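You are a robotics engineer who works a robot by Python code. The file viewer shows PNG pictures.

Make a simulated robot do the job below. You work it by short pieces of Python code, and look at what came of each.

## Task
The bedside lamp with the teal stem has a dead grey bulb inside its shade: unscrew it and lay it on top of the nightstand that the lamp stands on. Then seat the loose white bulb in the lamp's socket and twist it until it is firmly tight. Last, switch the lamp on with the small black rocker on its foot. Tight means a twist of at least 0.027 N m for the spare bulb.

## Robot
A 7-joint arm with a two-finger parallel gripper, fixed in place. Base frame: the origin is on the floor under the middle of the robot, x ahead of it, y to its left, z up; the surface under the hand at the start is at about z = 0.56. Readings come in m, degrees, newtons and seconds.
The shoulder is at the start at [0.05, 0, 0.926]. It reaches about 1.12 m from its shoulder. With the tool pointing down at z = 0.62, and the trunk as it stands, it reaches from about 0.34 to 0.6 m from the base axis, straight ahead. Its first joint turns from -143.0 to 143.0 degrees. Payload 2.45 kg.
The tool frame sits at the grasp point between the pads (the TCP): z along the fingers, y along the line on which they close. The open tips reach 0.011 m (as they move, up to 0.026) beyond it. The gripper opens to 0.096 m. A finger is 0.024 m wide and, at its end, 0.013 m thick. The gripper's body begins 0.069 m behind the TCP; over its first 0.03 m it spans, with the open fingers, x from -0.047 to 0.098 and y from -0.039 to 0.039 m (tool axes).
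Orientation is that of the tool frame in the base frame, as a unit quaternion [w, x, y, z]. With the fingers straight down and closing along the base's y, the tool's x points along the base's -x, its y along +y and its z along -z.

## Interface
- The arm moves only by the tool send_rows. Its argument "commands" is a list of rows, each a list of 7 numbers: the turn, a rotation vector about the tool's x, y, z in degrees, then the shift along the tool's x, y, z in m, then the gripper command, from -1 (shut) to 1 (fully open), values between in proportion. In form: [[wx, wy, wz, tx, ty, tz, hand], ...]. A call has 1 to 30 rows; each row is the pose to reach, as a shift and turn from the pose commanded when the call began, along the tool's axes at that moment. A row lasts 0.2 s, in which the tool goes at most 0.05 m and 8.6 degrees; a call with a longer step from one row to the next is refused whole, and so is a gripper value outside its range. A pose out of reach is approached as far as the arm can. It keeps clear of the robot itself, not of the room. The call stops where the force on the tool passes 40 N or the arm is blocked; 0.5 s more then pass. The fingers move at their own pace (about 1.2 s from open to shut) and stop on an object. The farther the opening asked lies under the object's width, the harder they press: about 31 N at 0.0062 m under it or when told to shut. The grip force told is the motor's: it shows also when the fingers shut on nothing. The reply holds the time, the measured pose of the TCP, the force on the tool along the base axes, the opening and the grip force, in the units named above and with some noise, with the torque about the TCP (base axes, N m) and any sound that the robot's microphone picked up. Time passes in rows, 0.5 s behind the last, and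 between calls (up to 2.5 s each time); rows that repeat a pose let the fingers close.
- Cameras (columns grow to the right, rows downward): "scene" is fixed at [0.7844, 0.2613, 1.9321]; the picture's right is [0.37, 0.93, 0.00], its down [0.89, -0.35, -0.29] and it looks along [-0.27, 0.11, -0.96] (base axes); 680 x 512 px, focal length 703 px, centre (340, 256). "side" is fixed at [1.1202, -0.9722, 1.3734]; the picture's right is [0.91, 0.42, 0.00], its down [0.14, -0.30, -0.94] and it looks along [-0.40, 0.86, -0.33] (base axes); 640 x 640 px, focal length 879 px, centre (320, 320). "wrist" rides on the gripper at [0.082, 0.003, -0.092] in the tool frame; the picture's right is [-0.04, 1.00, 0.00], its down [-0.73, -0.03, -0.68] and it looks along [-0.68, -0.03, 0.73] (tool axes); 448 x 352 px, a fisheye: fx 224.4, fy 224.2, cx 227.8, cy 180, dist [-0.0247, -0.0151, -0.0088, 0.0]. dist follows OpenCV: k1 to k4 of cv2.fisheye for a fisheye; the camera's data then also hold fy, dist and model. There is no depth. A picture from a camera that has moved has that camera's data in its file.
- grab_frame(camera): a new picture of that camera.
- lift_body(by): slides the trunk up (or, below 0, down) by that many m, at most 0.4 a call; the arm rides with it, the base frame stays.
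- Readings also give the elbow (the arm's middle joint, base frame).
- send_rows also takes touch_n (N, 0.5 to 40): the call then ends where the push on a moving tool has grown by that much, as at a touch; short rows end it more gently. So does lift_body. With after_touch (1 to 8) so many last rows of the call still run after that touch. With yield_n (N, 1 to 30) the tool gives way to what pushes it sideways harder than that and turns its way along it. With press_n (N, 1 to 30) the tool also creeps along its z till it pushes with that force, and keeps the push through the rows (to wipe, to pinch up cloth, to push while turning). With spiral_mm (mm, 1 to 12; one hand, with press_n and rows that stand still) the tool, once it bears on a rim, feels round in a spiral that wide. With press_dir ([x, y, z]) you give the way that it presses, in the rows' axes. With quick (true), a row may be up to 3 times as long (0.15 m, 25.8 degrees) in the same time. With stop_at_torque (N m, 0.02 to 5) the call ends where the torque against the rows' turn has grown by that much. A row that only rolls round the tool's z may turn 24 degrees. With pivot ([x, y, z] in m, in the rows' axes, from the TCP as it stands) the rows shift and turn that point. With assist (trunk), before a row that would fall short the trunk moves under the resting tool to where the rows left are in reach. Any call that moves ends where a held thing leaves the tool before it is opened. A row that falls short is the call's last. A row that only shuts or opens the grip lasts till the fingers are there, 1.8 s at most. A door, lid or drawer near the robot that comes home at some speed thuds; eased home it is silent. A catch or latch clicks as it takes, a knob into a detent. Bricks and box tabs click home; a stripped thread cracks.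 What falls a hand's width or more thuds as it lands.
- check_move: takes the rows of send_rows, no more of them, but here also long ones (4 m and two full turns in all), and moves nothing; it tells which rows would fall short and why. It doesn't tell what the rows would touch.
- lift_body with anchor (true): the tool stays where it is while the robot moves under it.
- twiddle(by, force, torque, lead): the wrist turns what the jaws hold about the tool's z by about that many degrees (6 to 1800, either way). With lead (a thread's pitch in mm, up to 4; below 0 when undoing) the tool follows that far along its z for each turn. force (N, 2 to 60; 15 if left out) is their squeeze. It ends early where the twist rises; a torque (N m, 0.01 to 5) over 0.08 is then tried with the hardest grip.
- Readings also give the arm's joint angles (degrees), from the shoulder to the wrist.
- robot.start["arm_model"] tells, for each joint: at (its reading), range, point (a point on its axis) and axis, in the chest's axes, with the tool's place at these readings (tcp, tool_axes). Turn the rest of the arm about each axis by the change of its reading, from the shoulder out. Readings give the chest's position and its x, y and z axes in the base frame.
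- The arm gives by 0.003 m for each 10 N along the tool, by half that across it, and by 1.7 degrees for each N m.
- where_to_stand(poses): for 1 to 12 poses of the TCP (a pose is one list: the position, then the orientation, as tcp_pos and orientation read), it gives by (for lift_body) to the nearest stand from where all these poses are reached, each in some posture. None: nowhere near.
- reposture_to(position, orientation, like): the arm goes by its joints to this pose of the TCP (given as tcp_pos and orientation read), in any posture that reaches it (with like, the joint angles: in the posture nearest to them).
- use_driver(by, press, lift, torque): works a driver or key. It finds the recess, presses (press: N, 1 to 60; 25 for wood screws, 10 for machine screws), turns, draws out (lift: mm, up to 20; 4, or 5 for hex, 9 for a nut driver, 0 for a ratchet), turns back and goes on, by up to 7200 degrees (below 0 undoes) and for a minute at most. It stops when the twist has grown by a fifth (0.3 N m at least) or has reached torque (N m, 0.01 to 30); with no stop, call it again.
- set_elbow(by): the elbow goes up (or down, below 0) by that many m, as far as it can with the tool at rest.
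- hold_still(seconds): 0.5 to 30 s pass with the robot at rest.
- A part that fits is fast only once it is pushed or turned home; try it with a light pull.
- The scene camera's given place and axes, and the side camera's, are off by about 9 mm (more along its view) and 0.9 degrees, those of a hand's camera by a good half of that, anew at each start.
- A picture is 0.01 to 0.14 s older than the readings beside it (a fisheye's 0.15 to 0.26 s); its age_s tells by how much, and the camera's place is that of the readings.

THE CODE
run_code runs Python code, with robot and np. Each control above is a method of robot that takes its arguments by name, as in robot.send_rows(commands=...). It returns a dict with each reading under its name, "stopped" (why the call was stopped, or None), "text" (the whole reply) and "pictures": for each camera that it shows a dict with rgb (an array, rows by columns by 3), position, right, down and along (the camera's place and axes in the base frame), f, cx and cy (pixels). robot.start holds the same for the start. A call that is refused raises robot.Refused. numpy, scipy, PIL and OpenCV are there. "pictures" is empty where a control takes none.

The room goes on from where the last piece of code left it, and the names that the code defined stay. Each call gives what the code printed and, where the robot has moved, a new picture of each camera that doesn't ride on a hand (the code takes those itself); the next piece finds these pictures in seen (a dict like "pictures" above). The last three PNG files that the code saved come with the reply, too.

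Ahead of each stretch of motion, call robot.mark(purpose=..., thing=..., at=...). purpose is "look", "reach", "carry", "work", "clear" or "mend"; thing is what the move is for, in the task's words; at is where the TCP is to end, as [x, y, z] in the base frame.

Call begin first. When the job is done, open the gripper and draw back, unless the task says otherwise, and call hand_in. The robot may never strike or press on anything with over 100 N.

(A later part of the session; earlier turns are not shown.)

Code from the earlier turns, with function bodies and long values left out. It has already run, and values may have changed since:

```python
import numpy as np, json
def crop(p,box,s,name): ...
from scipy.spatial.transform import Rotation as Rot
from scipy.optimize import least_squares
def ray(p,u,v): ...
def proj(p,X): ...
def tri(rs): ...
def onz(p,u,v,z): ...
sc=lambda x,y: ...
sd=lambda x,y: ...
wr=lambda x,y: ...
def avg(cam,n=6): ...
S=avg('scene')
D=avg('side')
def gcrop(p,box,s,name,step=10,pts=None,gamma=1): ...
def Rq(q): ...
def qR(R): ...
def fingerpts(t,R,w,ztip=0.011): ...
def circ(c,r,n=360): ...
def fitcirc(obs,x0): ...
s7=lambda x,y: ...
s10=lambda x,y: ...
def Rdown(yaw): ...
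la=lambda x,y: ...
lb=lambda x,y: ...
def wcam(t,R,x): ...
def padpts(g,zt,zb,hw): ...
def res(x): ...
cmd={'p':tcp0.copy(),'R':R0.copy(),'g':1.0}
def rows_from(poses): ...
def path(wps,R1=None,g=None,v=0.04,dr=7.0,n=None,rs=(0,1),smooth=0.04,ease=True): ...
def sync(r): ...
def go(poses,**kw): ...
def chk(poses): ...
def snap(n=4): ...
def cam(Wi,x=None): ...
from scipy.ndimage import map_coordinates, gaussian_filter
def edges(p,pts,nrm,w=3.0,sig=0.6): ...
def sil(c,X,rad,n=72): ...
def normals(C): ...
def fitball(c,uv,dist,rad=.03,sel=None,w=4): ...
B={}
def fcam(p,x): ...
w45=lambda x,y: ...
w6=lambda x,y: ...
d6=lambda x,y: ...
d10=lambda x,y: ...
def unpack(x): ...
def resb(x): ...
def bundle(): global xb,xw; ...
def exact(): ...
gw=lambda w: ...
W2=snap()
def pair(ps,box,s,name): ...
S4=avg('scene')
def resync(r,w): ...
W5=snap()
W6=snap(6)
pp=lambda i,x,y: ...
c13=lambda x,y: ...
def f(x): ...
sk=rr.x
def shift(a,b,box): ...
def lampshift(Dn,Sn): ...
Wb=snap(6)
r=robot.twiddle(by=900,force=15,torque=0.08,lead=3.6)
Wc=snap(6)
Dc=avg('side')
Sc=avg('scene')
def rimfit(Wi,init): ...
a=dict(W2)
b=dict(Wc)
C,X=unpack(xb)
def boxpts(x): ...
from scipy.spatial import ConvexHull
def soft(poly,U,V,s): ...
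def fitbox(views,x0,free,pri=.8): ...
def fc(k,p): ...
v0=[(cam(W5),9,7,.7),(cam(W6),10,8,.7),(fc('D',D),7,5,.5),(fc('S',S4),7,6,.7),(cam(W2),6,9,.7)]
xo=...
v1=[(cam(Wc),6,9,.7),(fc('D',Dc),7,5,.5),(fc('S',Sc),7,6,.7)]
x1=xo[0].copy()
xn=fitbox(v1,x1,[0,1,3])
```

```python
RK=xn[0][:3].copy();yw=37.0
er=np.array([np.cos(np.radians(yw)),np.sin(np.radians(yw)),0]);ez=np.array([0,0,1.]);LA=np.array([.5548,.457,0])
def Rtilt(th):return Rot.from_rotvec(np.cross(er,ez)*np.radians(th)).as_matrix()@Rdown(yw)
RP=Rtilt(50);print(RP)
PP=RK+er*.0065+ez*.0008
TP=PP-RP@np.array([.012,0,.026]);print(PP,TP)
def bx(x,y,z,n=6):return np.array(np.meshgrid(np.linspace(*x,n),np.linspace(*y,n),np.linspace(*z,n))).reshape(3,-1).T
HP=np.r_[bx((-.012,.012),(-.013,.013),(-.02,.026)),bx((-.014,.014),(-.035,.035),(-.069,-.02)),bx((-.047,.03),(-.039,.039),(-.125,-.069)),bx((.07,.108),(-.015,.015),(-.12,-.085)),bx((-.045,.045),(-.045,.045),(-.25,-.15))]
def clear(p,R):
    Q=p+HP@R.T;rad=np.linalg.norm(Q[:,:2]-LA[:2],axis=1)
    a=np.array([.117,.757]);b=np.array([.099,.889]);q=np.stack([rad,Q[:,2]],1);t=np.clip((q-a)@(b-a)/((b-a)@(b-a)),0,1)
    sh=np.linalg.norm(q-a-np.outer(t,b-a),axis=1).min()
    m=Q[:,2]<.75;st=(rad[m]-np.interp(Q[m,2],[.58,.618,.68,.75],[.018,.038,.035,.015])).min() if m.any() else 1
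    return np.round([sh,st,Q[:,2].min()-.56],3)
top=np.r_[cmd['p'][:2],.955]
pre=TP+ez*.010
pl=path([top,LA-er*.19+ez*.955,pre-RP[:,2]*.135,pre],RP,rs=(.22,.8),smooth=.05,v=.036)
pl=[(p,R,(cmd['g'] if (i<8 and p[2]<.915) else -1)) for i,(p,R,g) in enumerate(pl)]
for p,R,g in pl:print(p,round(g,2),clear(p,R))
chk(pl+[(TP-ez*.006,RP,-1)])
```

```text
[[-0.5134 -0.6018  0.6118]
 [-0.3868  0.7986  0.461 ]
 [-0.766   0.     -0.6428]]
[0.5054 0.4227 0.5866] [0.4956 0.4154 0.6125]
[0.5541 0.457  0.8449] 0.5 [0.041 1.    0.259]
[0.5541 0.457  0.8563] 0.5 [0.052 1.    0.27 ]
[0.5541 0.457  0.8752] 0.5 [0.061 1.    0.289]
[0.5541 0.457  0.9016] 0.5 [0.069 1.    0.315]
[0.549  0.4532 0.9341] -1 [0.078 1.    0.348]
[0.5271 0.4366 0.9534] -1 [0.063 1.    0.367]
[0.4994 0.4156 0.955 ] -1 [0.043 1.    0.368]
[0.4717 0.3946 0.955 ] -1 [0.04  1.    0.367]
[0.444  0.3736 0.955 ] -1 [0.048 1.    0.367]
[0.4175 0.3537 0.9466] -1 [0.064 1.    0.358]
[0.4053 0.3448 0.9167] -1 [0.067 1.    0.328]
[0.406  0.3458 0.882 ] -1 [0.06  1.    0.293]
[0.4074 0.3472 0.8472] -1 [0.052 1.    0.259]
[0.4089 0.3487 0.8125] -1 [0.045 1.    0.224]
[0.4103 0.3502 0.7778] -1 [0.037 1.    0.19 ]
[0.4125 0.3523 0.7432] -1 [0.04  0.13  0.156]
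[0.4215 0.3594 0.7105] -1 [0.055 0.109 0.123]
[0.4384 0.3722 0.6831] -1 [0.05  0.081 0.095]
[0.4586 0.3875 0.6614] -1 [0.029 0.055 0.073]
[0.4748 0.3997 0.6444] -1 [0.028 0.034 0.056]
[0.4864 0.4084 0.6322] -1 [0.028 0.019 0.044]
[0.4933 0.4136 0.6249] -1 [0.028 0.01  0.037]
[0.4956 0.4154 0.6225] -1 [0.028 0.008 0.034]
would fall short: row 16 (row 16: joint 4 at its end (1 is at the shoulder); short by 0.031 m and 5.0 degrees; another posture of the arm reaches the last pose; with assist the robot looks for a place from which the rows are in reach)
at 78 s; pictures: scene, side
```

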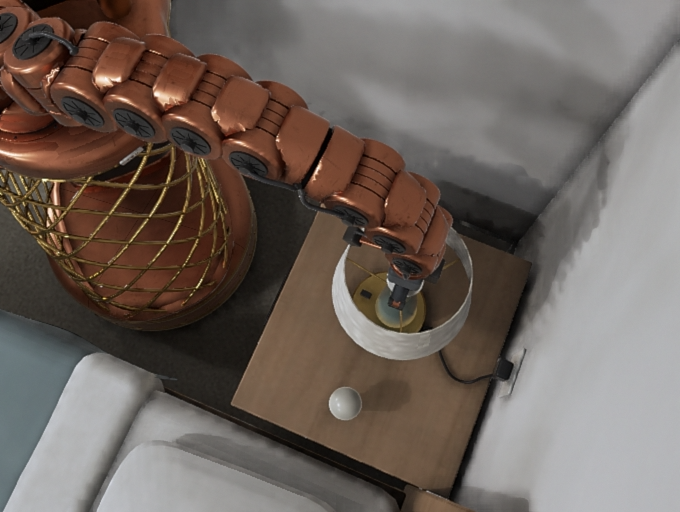

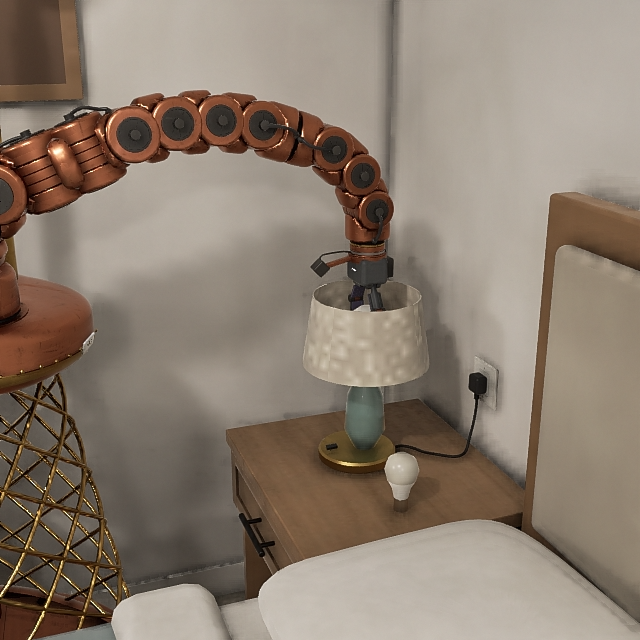

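```python
from scipy.interpolate import PchipInterpolator
sh=np.array([.05,0,.926])
print([round(np.linalg.norm(p-R[:,2]*.2116-sh),3) for p,R,g in pl[12:]])
def plan(th,n=25,yaw_=None):
    RP=Rtilt(th);TP=PP-RP@np.array([.012,0,.026]);pre=TP+ez*.008-er*.003
    lat=pre-LA; lat=lat-er*(lat@er);lat[2]=0
    q=lambda s,z:LA-er*s+ez*z+lat
    pl=path([top,q(.175,.955),q(.165,.66),pre],Rdown(yw),rs=(.15,.4),smooth=.05,n=n)
    Ps=np.array([p for p,_,_ in pl]);L=np.r_[0,np.cumsum(np.linalg.norm(np.diff(Ps,axis=0),axis=1))];rem=L[-1]-L
    ths=np.interp(rem,[0,.015,.1,.25,.42],[th,th-2,28,14,0])
    return [(p,Rot.from_rotvec(np.cross(er,ez)*np.radians(t)).as_matrix()@R,(cmd['g'] if (i<8 and p[2]<.915) else -1)) for i,((p,R,g),t) in enumerate(zip(pl,ths))],TP,RP
for th in (50,47,44):
    pl,TP,RP=plan(th)
    print(th,np.min([clear(p,R) for p,R,g in pl],0),[float(round(np.linalg.norm(p-R[:,2]*.2116-sh),3)) for p,R,g in pl[12:]]);chk(pl+[(TP-ez*.006,RP,-1)])
```

```text
[np.float64(0.402), np.float64(0.381), np.float64(0.366), np.float64(0.358), np.float64(0.365), np.float64(0.392), np.float64(0.423), np.float64(0.447), np.float64(0.464), np.float64(0.475), np.float64(0.479)]
50 [0.03  0.012 0.032] [0.499, 0.481, 0.465, 0.451, 0.439, 0.43, 0.428, 0.433, 0.444, 0.456, 0.466, 0.474, 0.476]
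every row is in reach
47 [0.023 0.012 0.035] [0.499, 0.481, 0.465, 0.451, 0.439, 0.43, 0.429, 0.435, 0.448, 0.461, 0.472, 0.479, 0.482]
every row is in reach
44 [0.015 0.011 0.035] [0.499, 0.481, 0.465, 0.451, 0.439, 0.43, 0.429, 0.438, 0.453, 0.467, 0.478, 0.485, 0.487]
every row is in reach
at 78 s; pictures: scene, side
```

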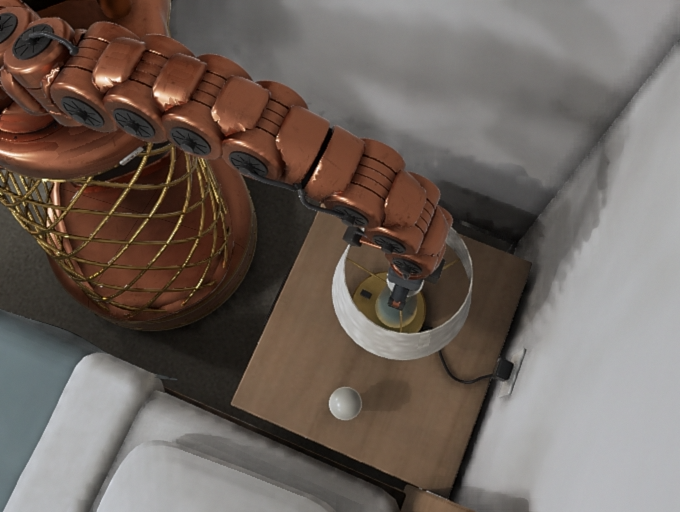

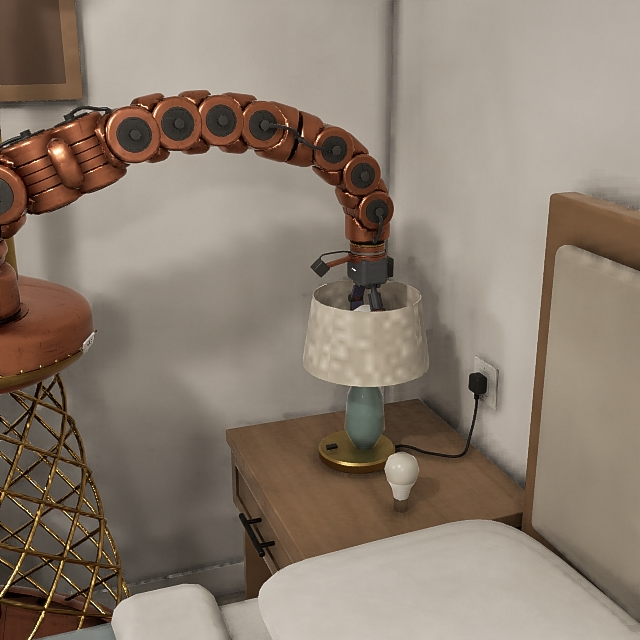

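```python
pl,TP,RP=plan(50,n=27)
rw=np.array(rows_from(pl));print(np.linalg.norm(np.diff(rw[:,:3],axis=0),axis=1).max(),np.linalg.norm(np.diff(rw[:,3:6],axis=0),axis=1).max())
t=robot.check_move(commands=rows_from(pl))['text'];assert 'every row' in t,t
robot.mark(purpose='reach',thing='small black rocker',at=[float(v) for v in TP])
r=go(pl)
Wd=snap(6);resync(r,Wd);print(cmd,pl[-1][0])
Dd=avg('side');Sd=avg('scene')
tip=np.array([cmd['p']+cmd['R']@np.array([a*.012,b*.013,.026]) for a in(-1,1) for b in(-1,0,1)])
gcrop(Wd,(0,0,448,352),2.5,'a.png',step=20)
gcrop(Wd,(185,90,275,180),11,'b.png',step=10,gamma=.6,pts=proj(cam(Wd),np.r_[boxpts(xn[0])[:4],tip]))
gcrop(Dd,(290,400,380,475),12,'c.png',gamma=.6,pts=proj(C['D'],np.r_[boxpts(xn[0])[:4],tip]))
```

```text
6.752968085917836 0.02930511855457981
time_s: 84.3
tcp_pos: [0.4956, 0.411, 0.6204]
orientation: [0.401, -0.289, 0.859, 0.135]
wrist_force: [0.9, -0.2, -0.9]
ft_torque: [0.0, -0.02, -0.02]
width: 0.0
grasp_force: 25.0
joint angles: [-51.2, 26.6, 7.6, 27.9, 1.3, -20.6, -3.1]
elbow: [0.3567, 0.2949, 1.0159]
joints allow a turn about the tool's z of: [180.0, -180.0]
trunk travel left (down, up): [-0.587, 0.053]
chest position: [-0.0004, 0.001, 1.0107]
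chest axes: [[1.0, 0.0, 0.0], [0.0, 1.0, -0.0003], [0.0, 0.0003, 1.0]]
{'p': array([0.4954, 0.4112, 0.6206]), 'R': array([[-0.5124, -0.6038,  0.6106],
       [-0.3874,  0.7971,  0.4632],
       [-0.7664,  0.0008, -0.6423]]), 'g': -1} [0.4932 0.4135 0.6205]
at 84 s; pictures: scene, side, a.png, b.png, c.png
```

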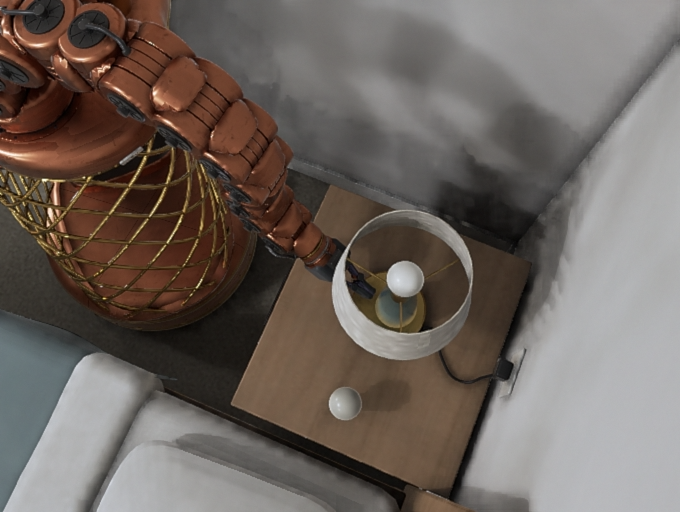

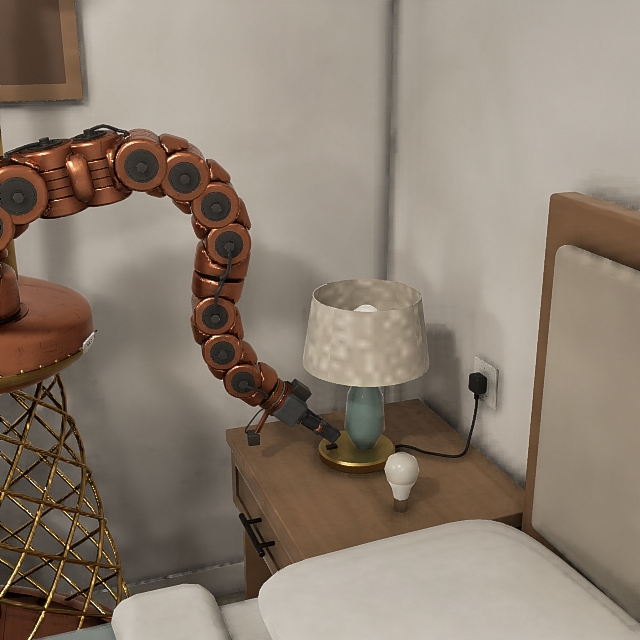

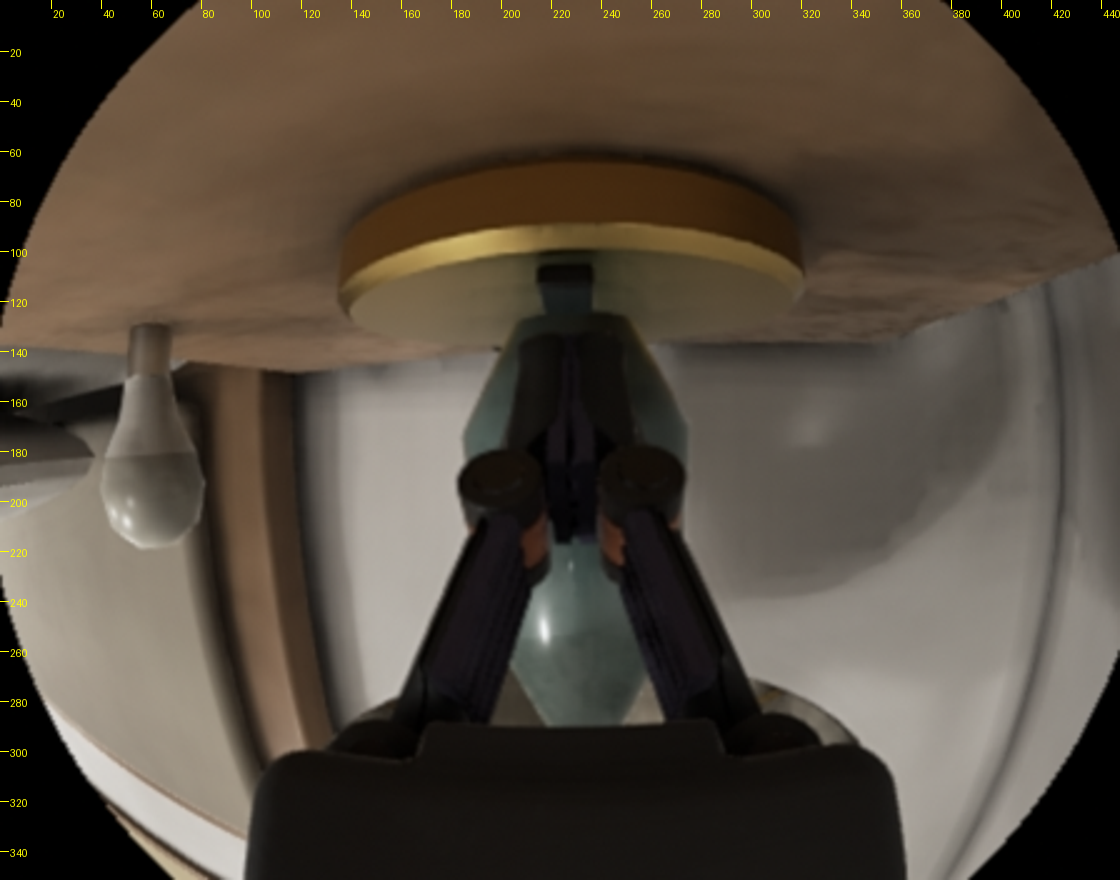

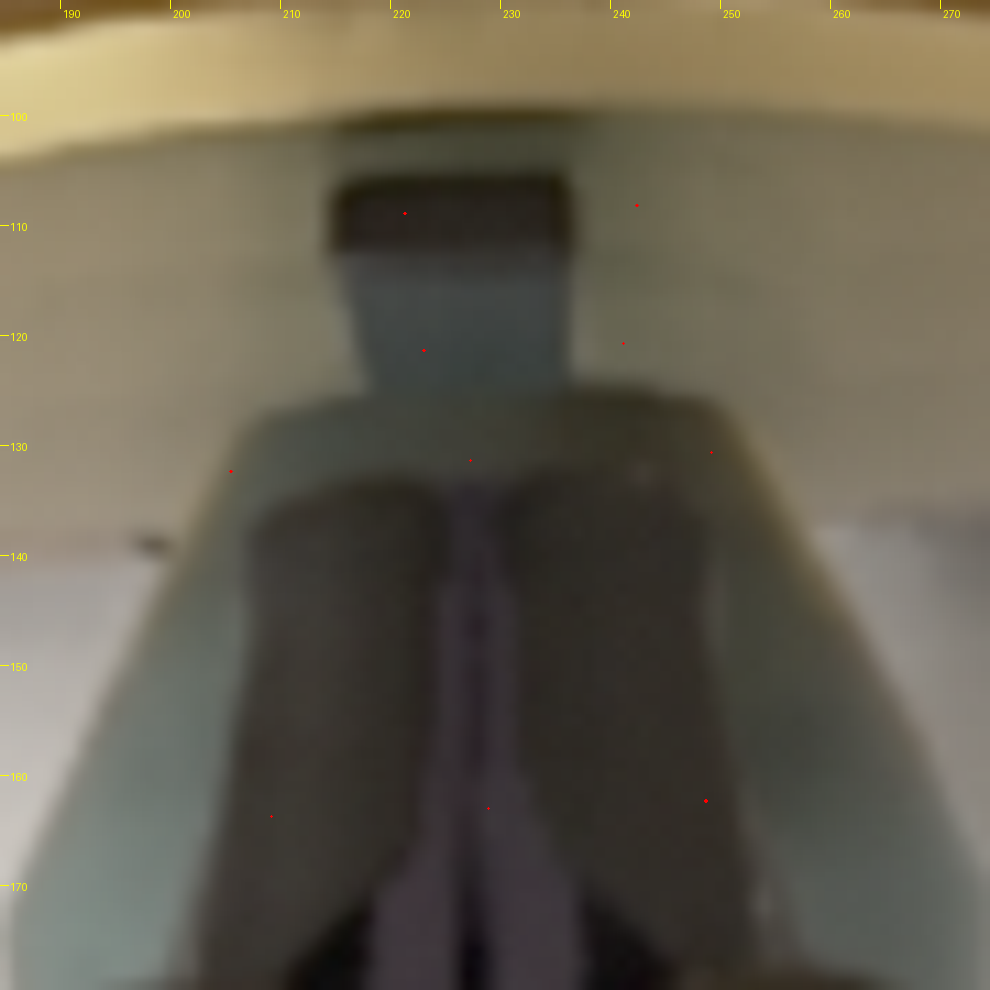

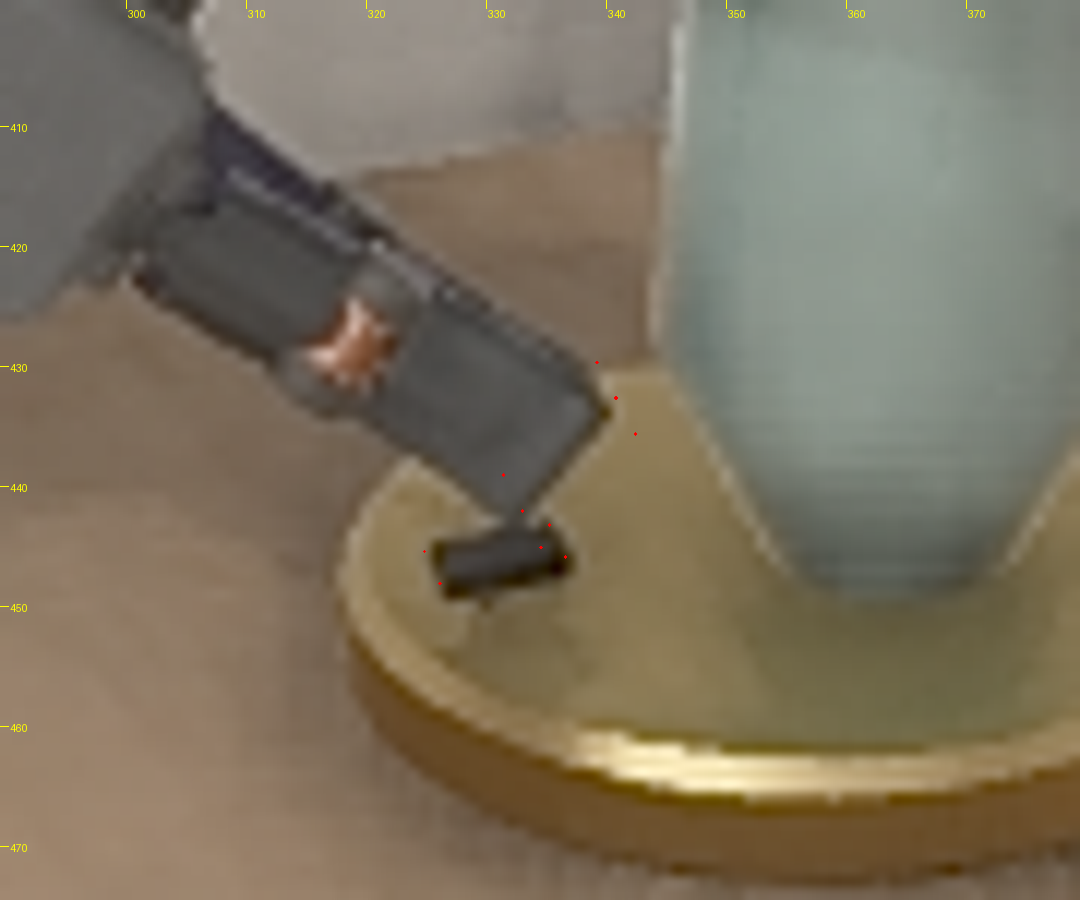

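```python
p=cmd['p']+er*.004
robot.mark(purpose='work',thing='small black rocker',at=[float(v) for v in p-ez*.008])
ps=[(cmd['p']+er*.003-ez*.001,cmd['R'],-1)]+[(p-ez*d,cmd['R'],-1) for d in (.003,.0045,.006,.0072,.0084,.0096,.0108,.012,.0132,.0144)]
rows=rows_from(ps)
up=cmd['R'].T@(ez*.007-er*.002)
rows+=[[0,0,0,*map(float,up),-1]]
r=robot.send_rows(commands=rows,touch_n=6,after_touch=1);print(r['text'])
We=snap(6);resync(r,We)
De=avg('side');Se=avg('scene')
gcrop(We,(0,0,448,352),2.5,'a.png',step=20)
gcrop(We,(185,90,275,180),11,'b.png',step=10,gamma=.6)
gcrop(De,(290,400,380,475),12,'c.png',gamma=.6)
```

```text
time_s: 87.3
tcp_pos: [0.4915, 0.4106, 0.633]
orientation: [0.401, -0.289, 0.859, 0.135]
wrist_force: [-0.6, 0.0, -0.5]
ft_torque: [0.03, 0.0, -0.01]
width: 0.0
grasp_force: 25.2
joint angles: [-51.0, 25.8, 7.4, 28.6, 1.9, -20.7, -3.7]
elbow: [0.3565, 0.2916, 1.0261]
joints allow a turn about the tool's z of: [190.0, -190.0]
a touch in row 9; it went on from row 12
trunk travel left (down, up): [-0.587, 0.053]
chest position: [-0.0004, 0.001, 1.0107]
chest axes: [[1.0, 0.0, 0.0], [0.0, 1.0, -0.0003], [0.0, 0.0003, 1.0]]
heard: click
at 87 s; pictures: scene, side, a.png, b.png, c.png
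```

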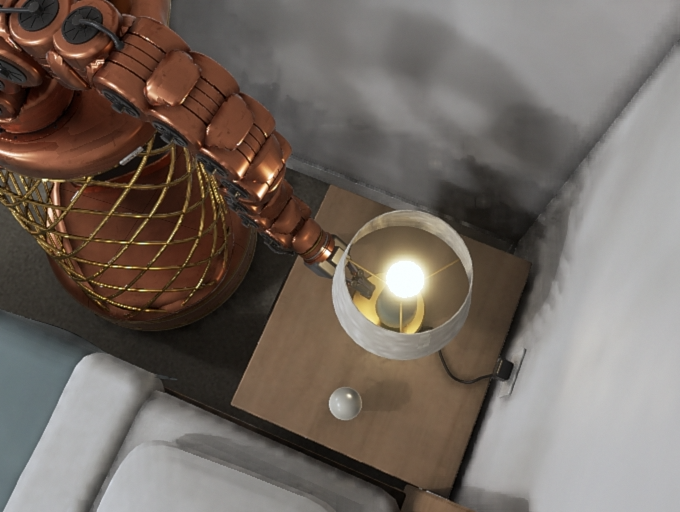

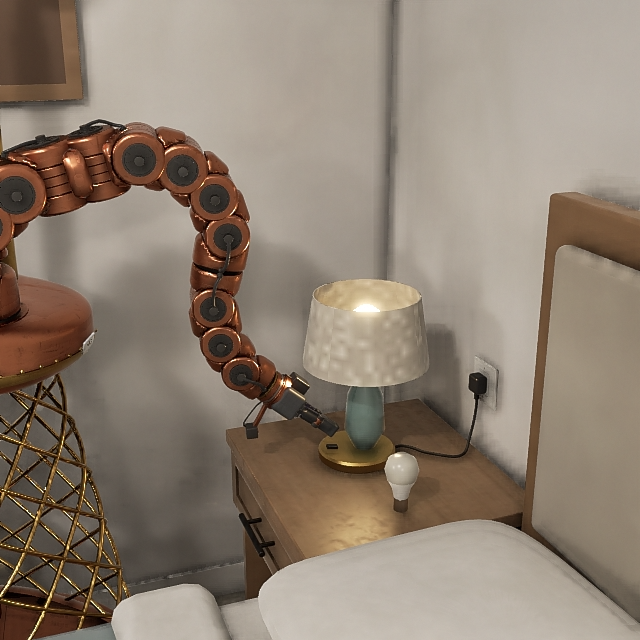

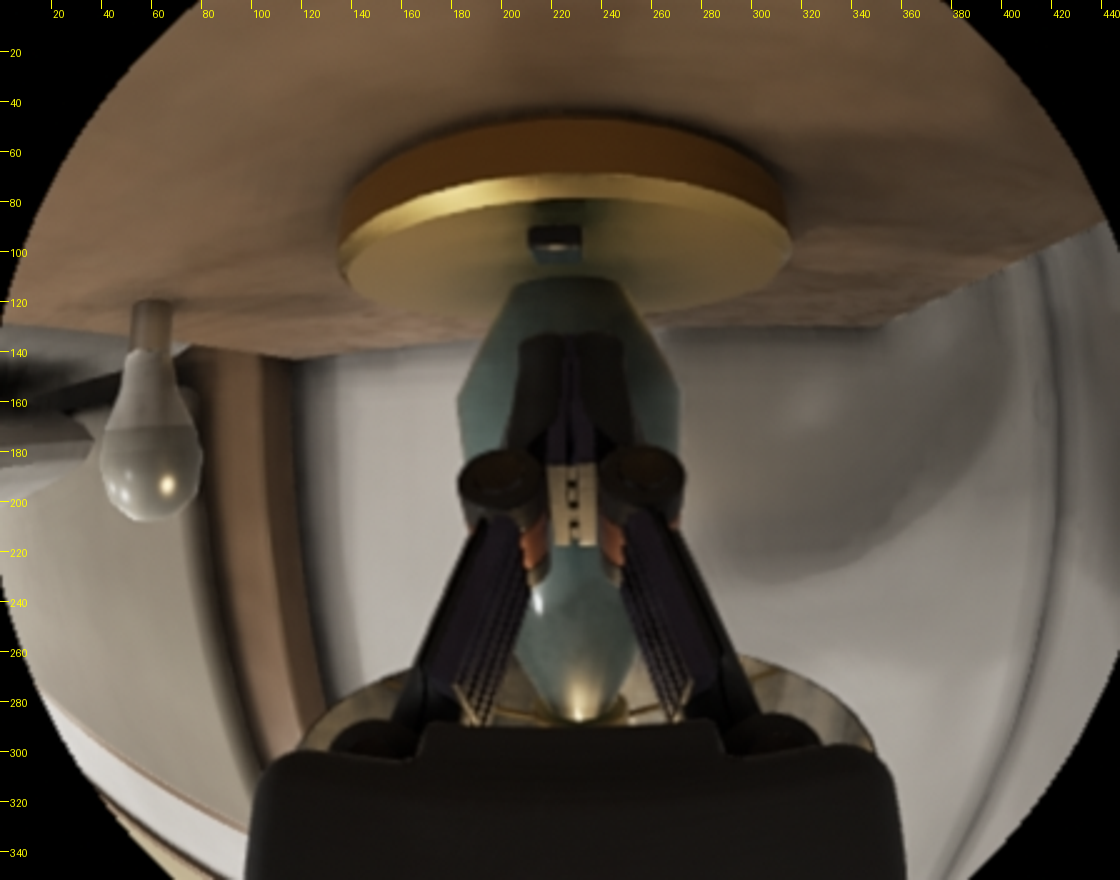

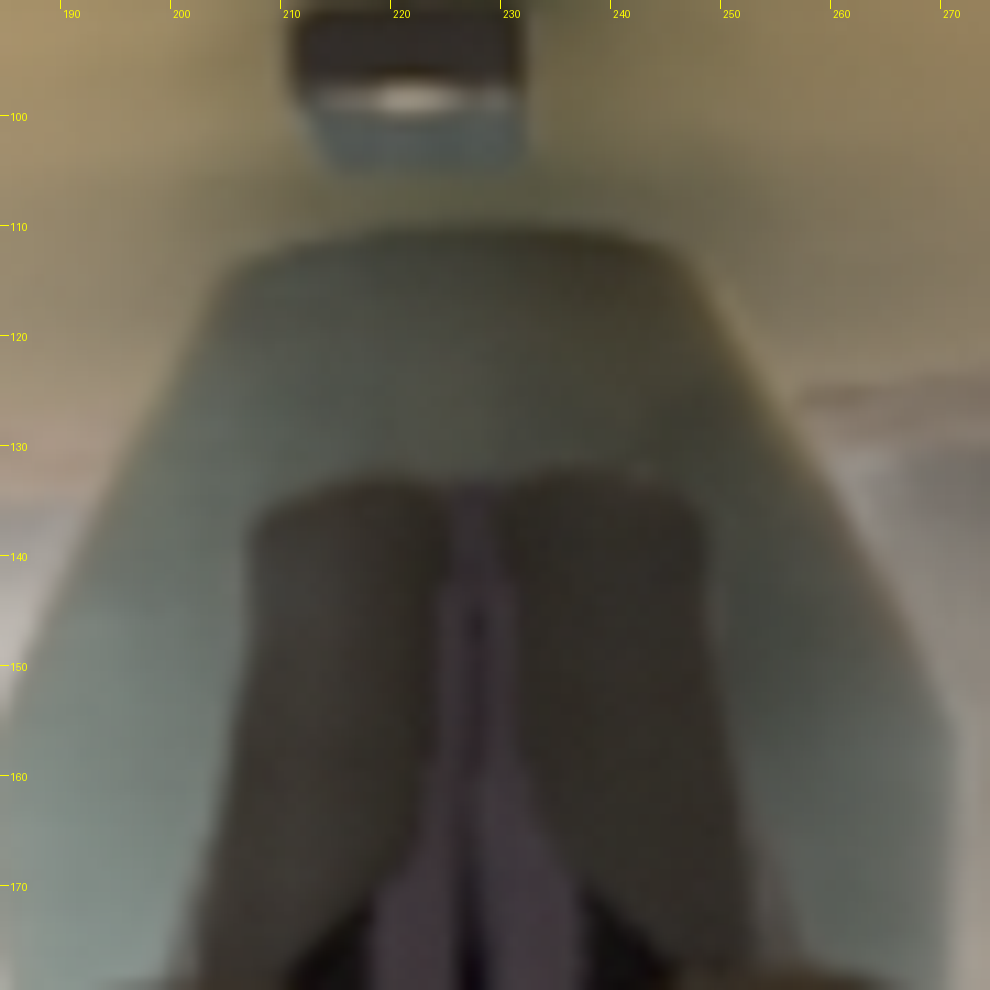

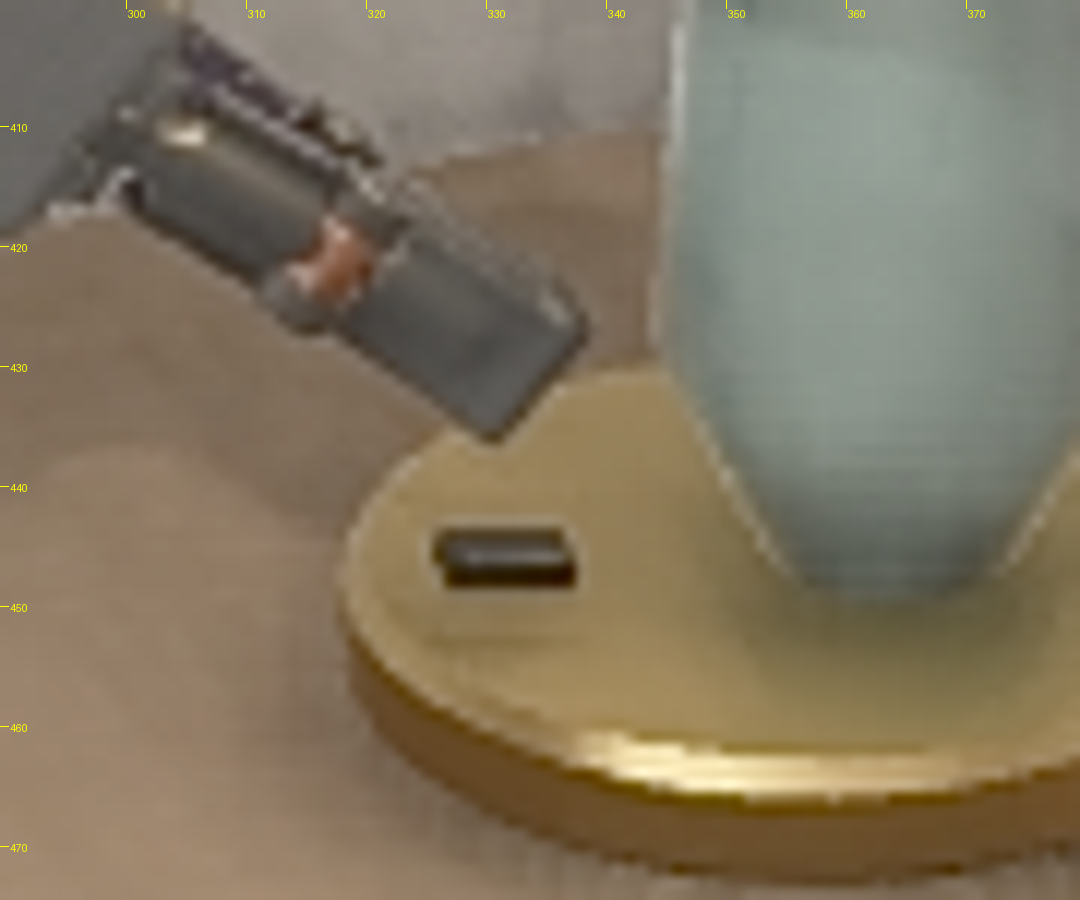

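```python
p0=cmd['p'].copy()
pl=path([p0-er*.085+ez*.012,p0-er*.135+ez*.085],n=9,smooth=.04)
ds=np.array([-(p-p0)@er for p,_,_ in pl]);ths=[49.5,47.5,43.5,38,31.5,25,19,15.5,14]
pl=[(p,Rtilt(t),(-1 if i<1 else 1)) for i,((p,_,_),t) in enumerate(zip(pl,ths))]
pl+= []
cl=np.array([clear(p,R) for p,R,g in pl]);print(clear(p0,cmd['R']),cl,[float(round(np.linalg.norm(p-R[:,2]*.2116-sh),3)) for p,R,g in pl])
t=robot.check_move(commands=rows_from(pl))['text'];print(t)
if 'every row' in t and cl.min()>.015:
    robot.mark(purpose='clear',thing='bedside lamp',at=[float(v) for v in pl[-1][0]])
    r=go(pl)
    Df=avg('side');Sf=avg('scene')
    pair([D,Df],(290,265,445,535),3.6,'a.png');pair([S,Sf],(260,195,490,430),2.6,'b.png')
```

```text
[0.023 0.013 0.045] [[0.025 0.019 0.047]
 [0.033 0.039 0.051]
 [0.041 0.063 0.053]
 [0.046 0.087 0.059]
 [0.05  0.109 0.072]
 [0.055 0.127 0.089]
 [0.062 0.143 0.109]
 [0.07  0.159 0.125]
 [0.072 0.165 0.13 ]] [0.464, 0.447, 0.431, 0.418, 0.412, 0.412, 0.417, 0.417, 0.419]
every row is in reach
time_s: 89.5
tcp_pos: [0.3849, 0.3299, 0.7209]
orientation: [0.119, -0.315, 0.941, 0.04]
wrist_force: [0.6, 0.0, 0.2]
ft_torque: [0.03, 0.0, -0.01]
width: 0.0962
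grasp_force: 0.1
joint angles: [-46.2, 16.7, 0.9, 31.8, 15.5, -4.0, -7.9]
elbow: [0.324, 0.2765, 1.1943]
joints allow a turn about the tool's z of: [270.0, -280.0]
trunk travel left (down, up): [-0.587, 0.053]
chest position: [-0.0004, 0.0009, 1.0107]
chest axes: [[1.0, 0.0, 0.0], [0.0, 1.0, -0.0002], [0.0, 0.0002, 1.0]]
at 90 s; pictures: scene, side, a.png, b.png
```

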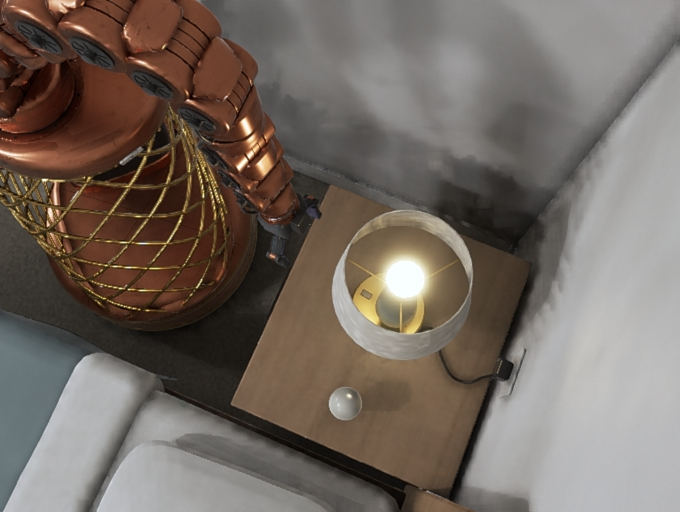

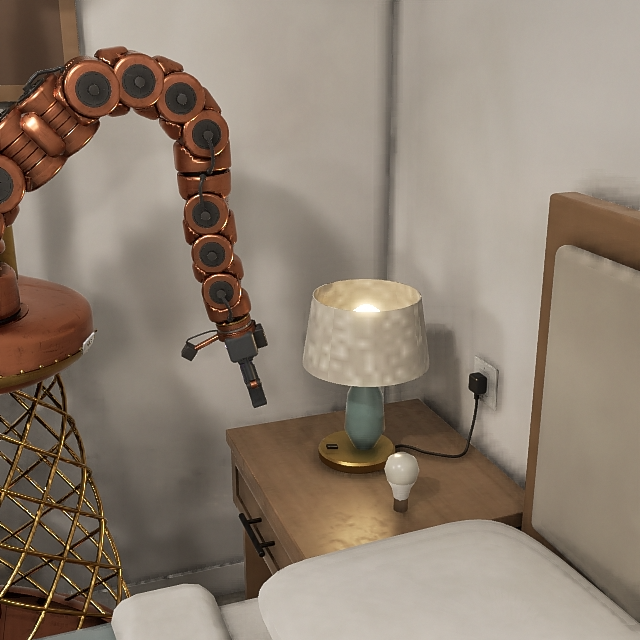

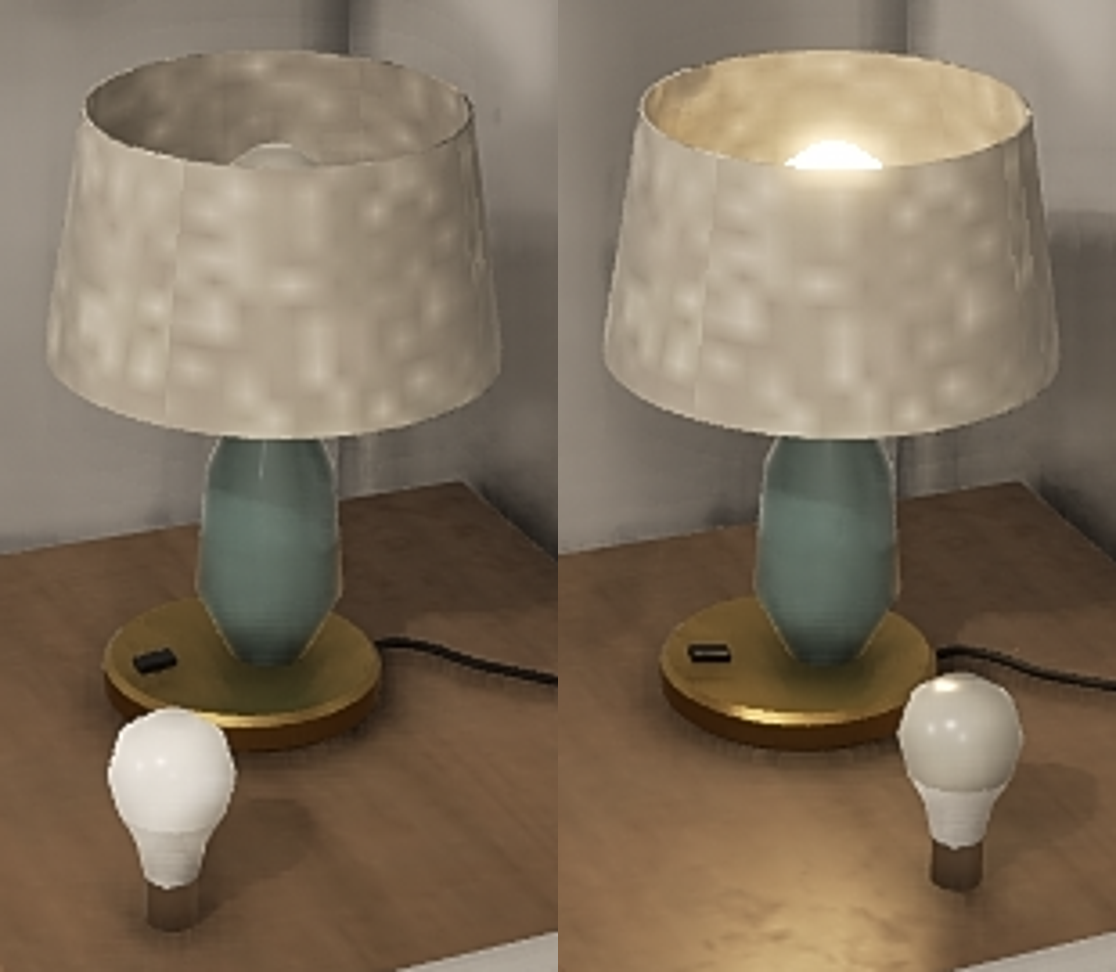

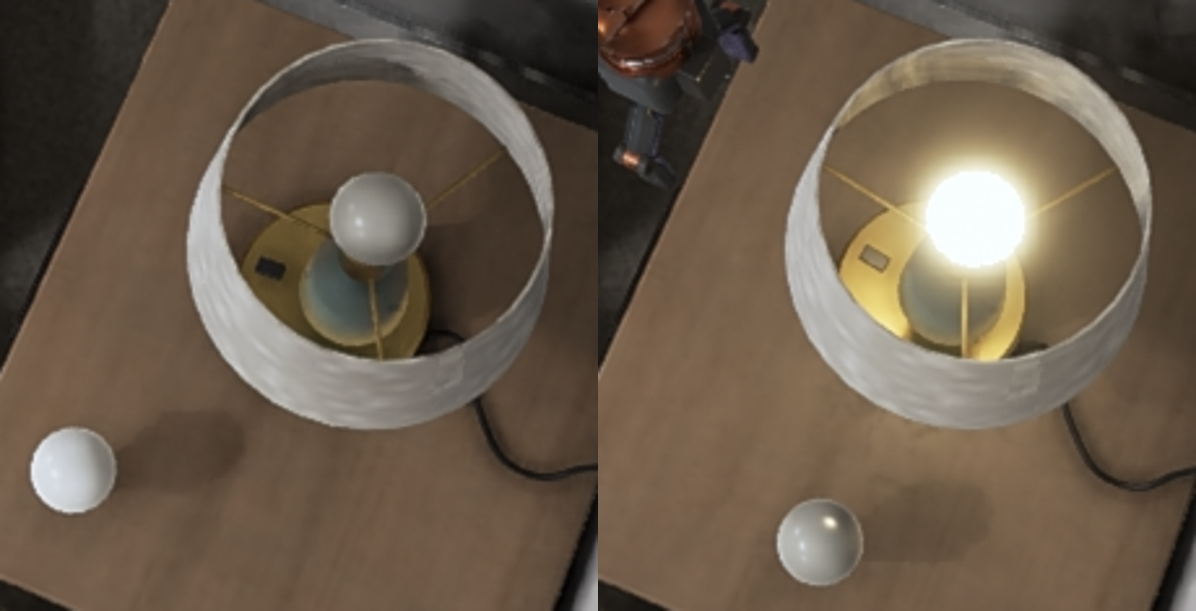

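Request:
hand_in()

```text
Handed in.
```

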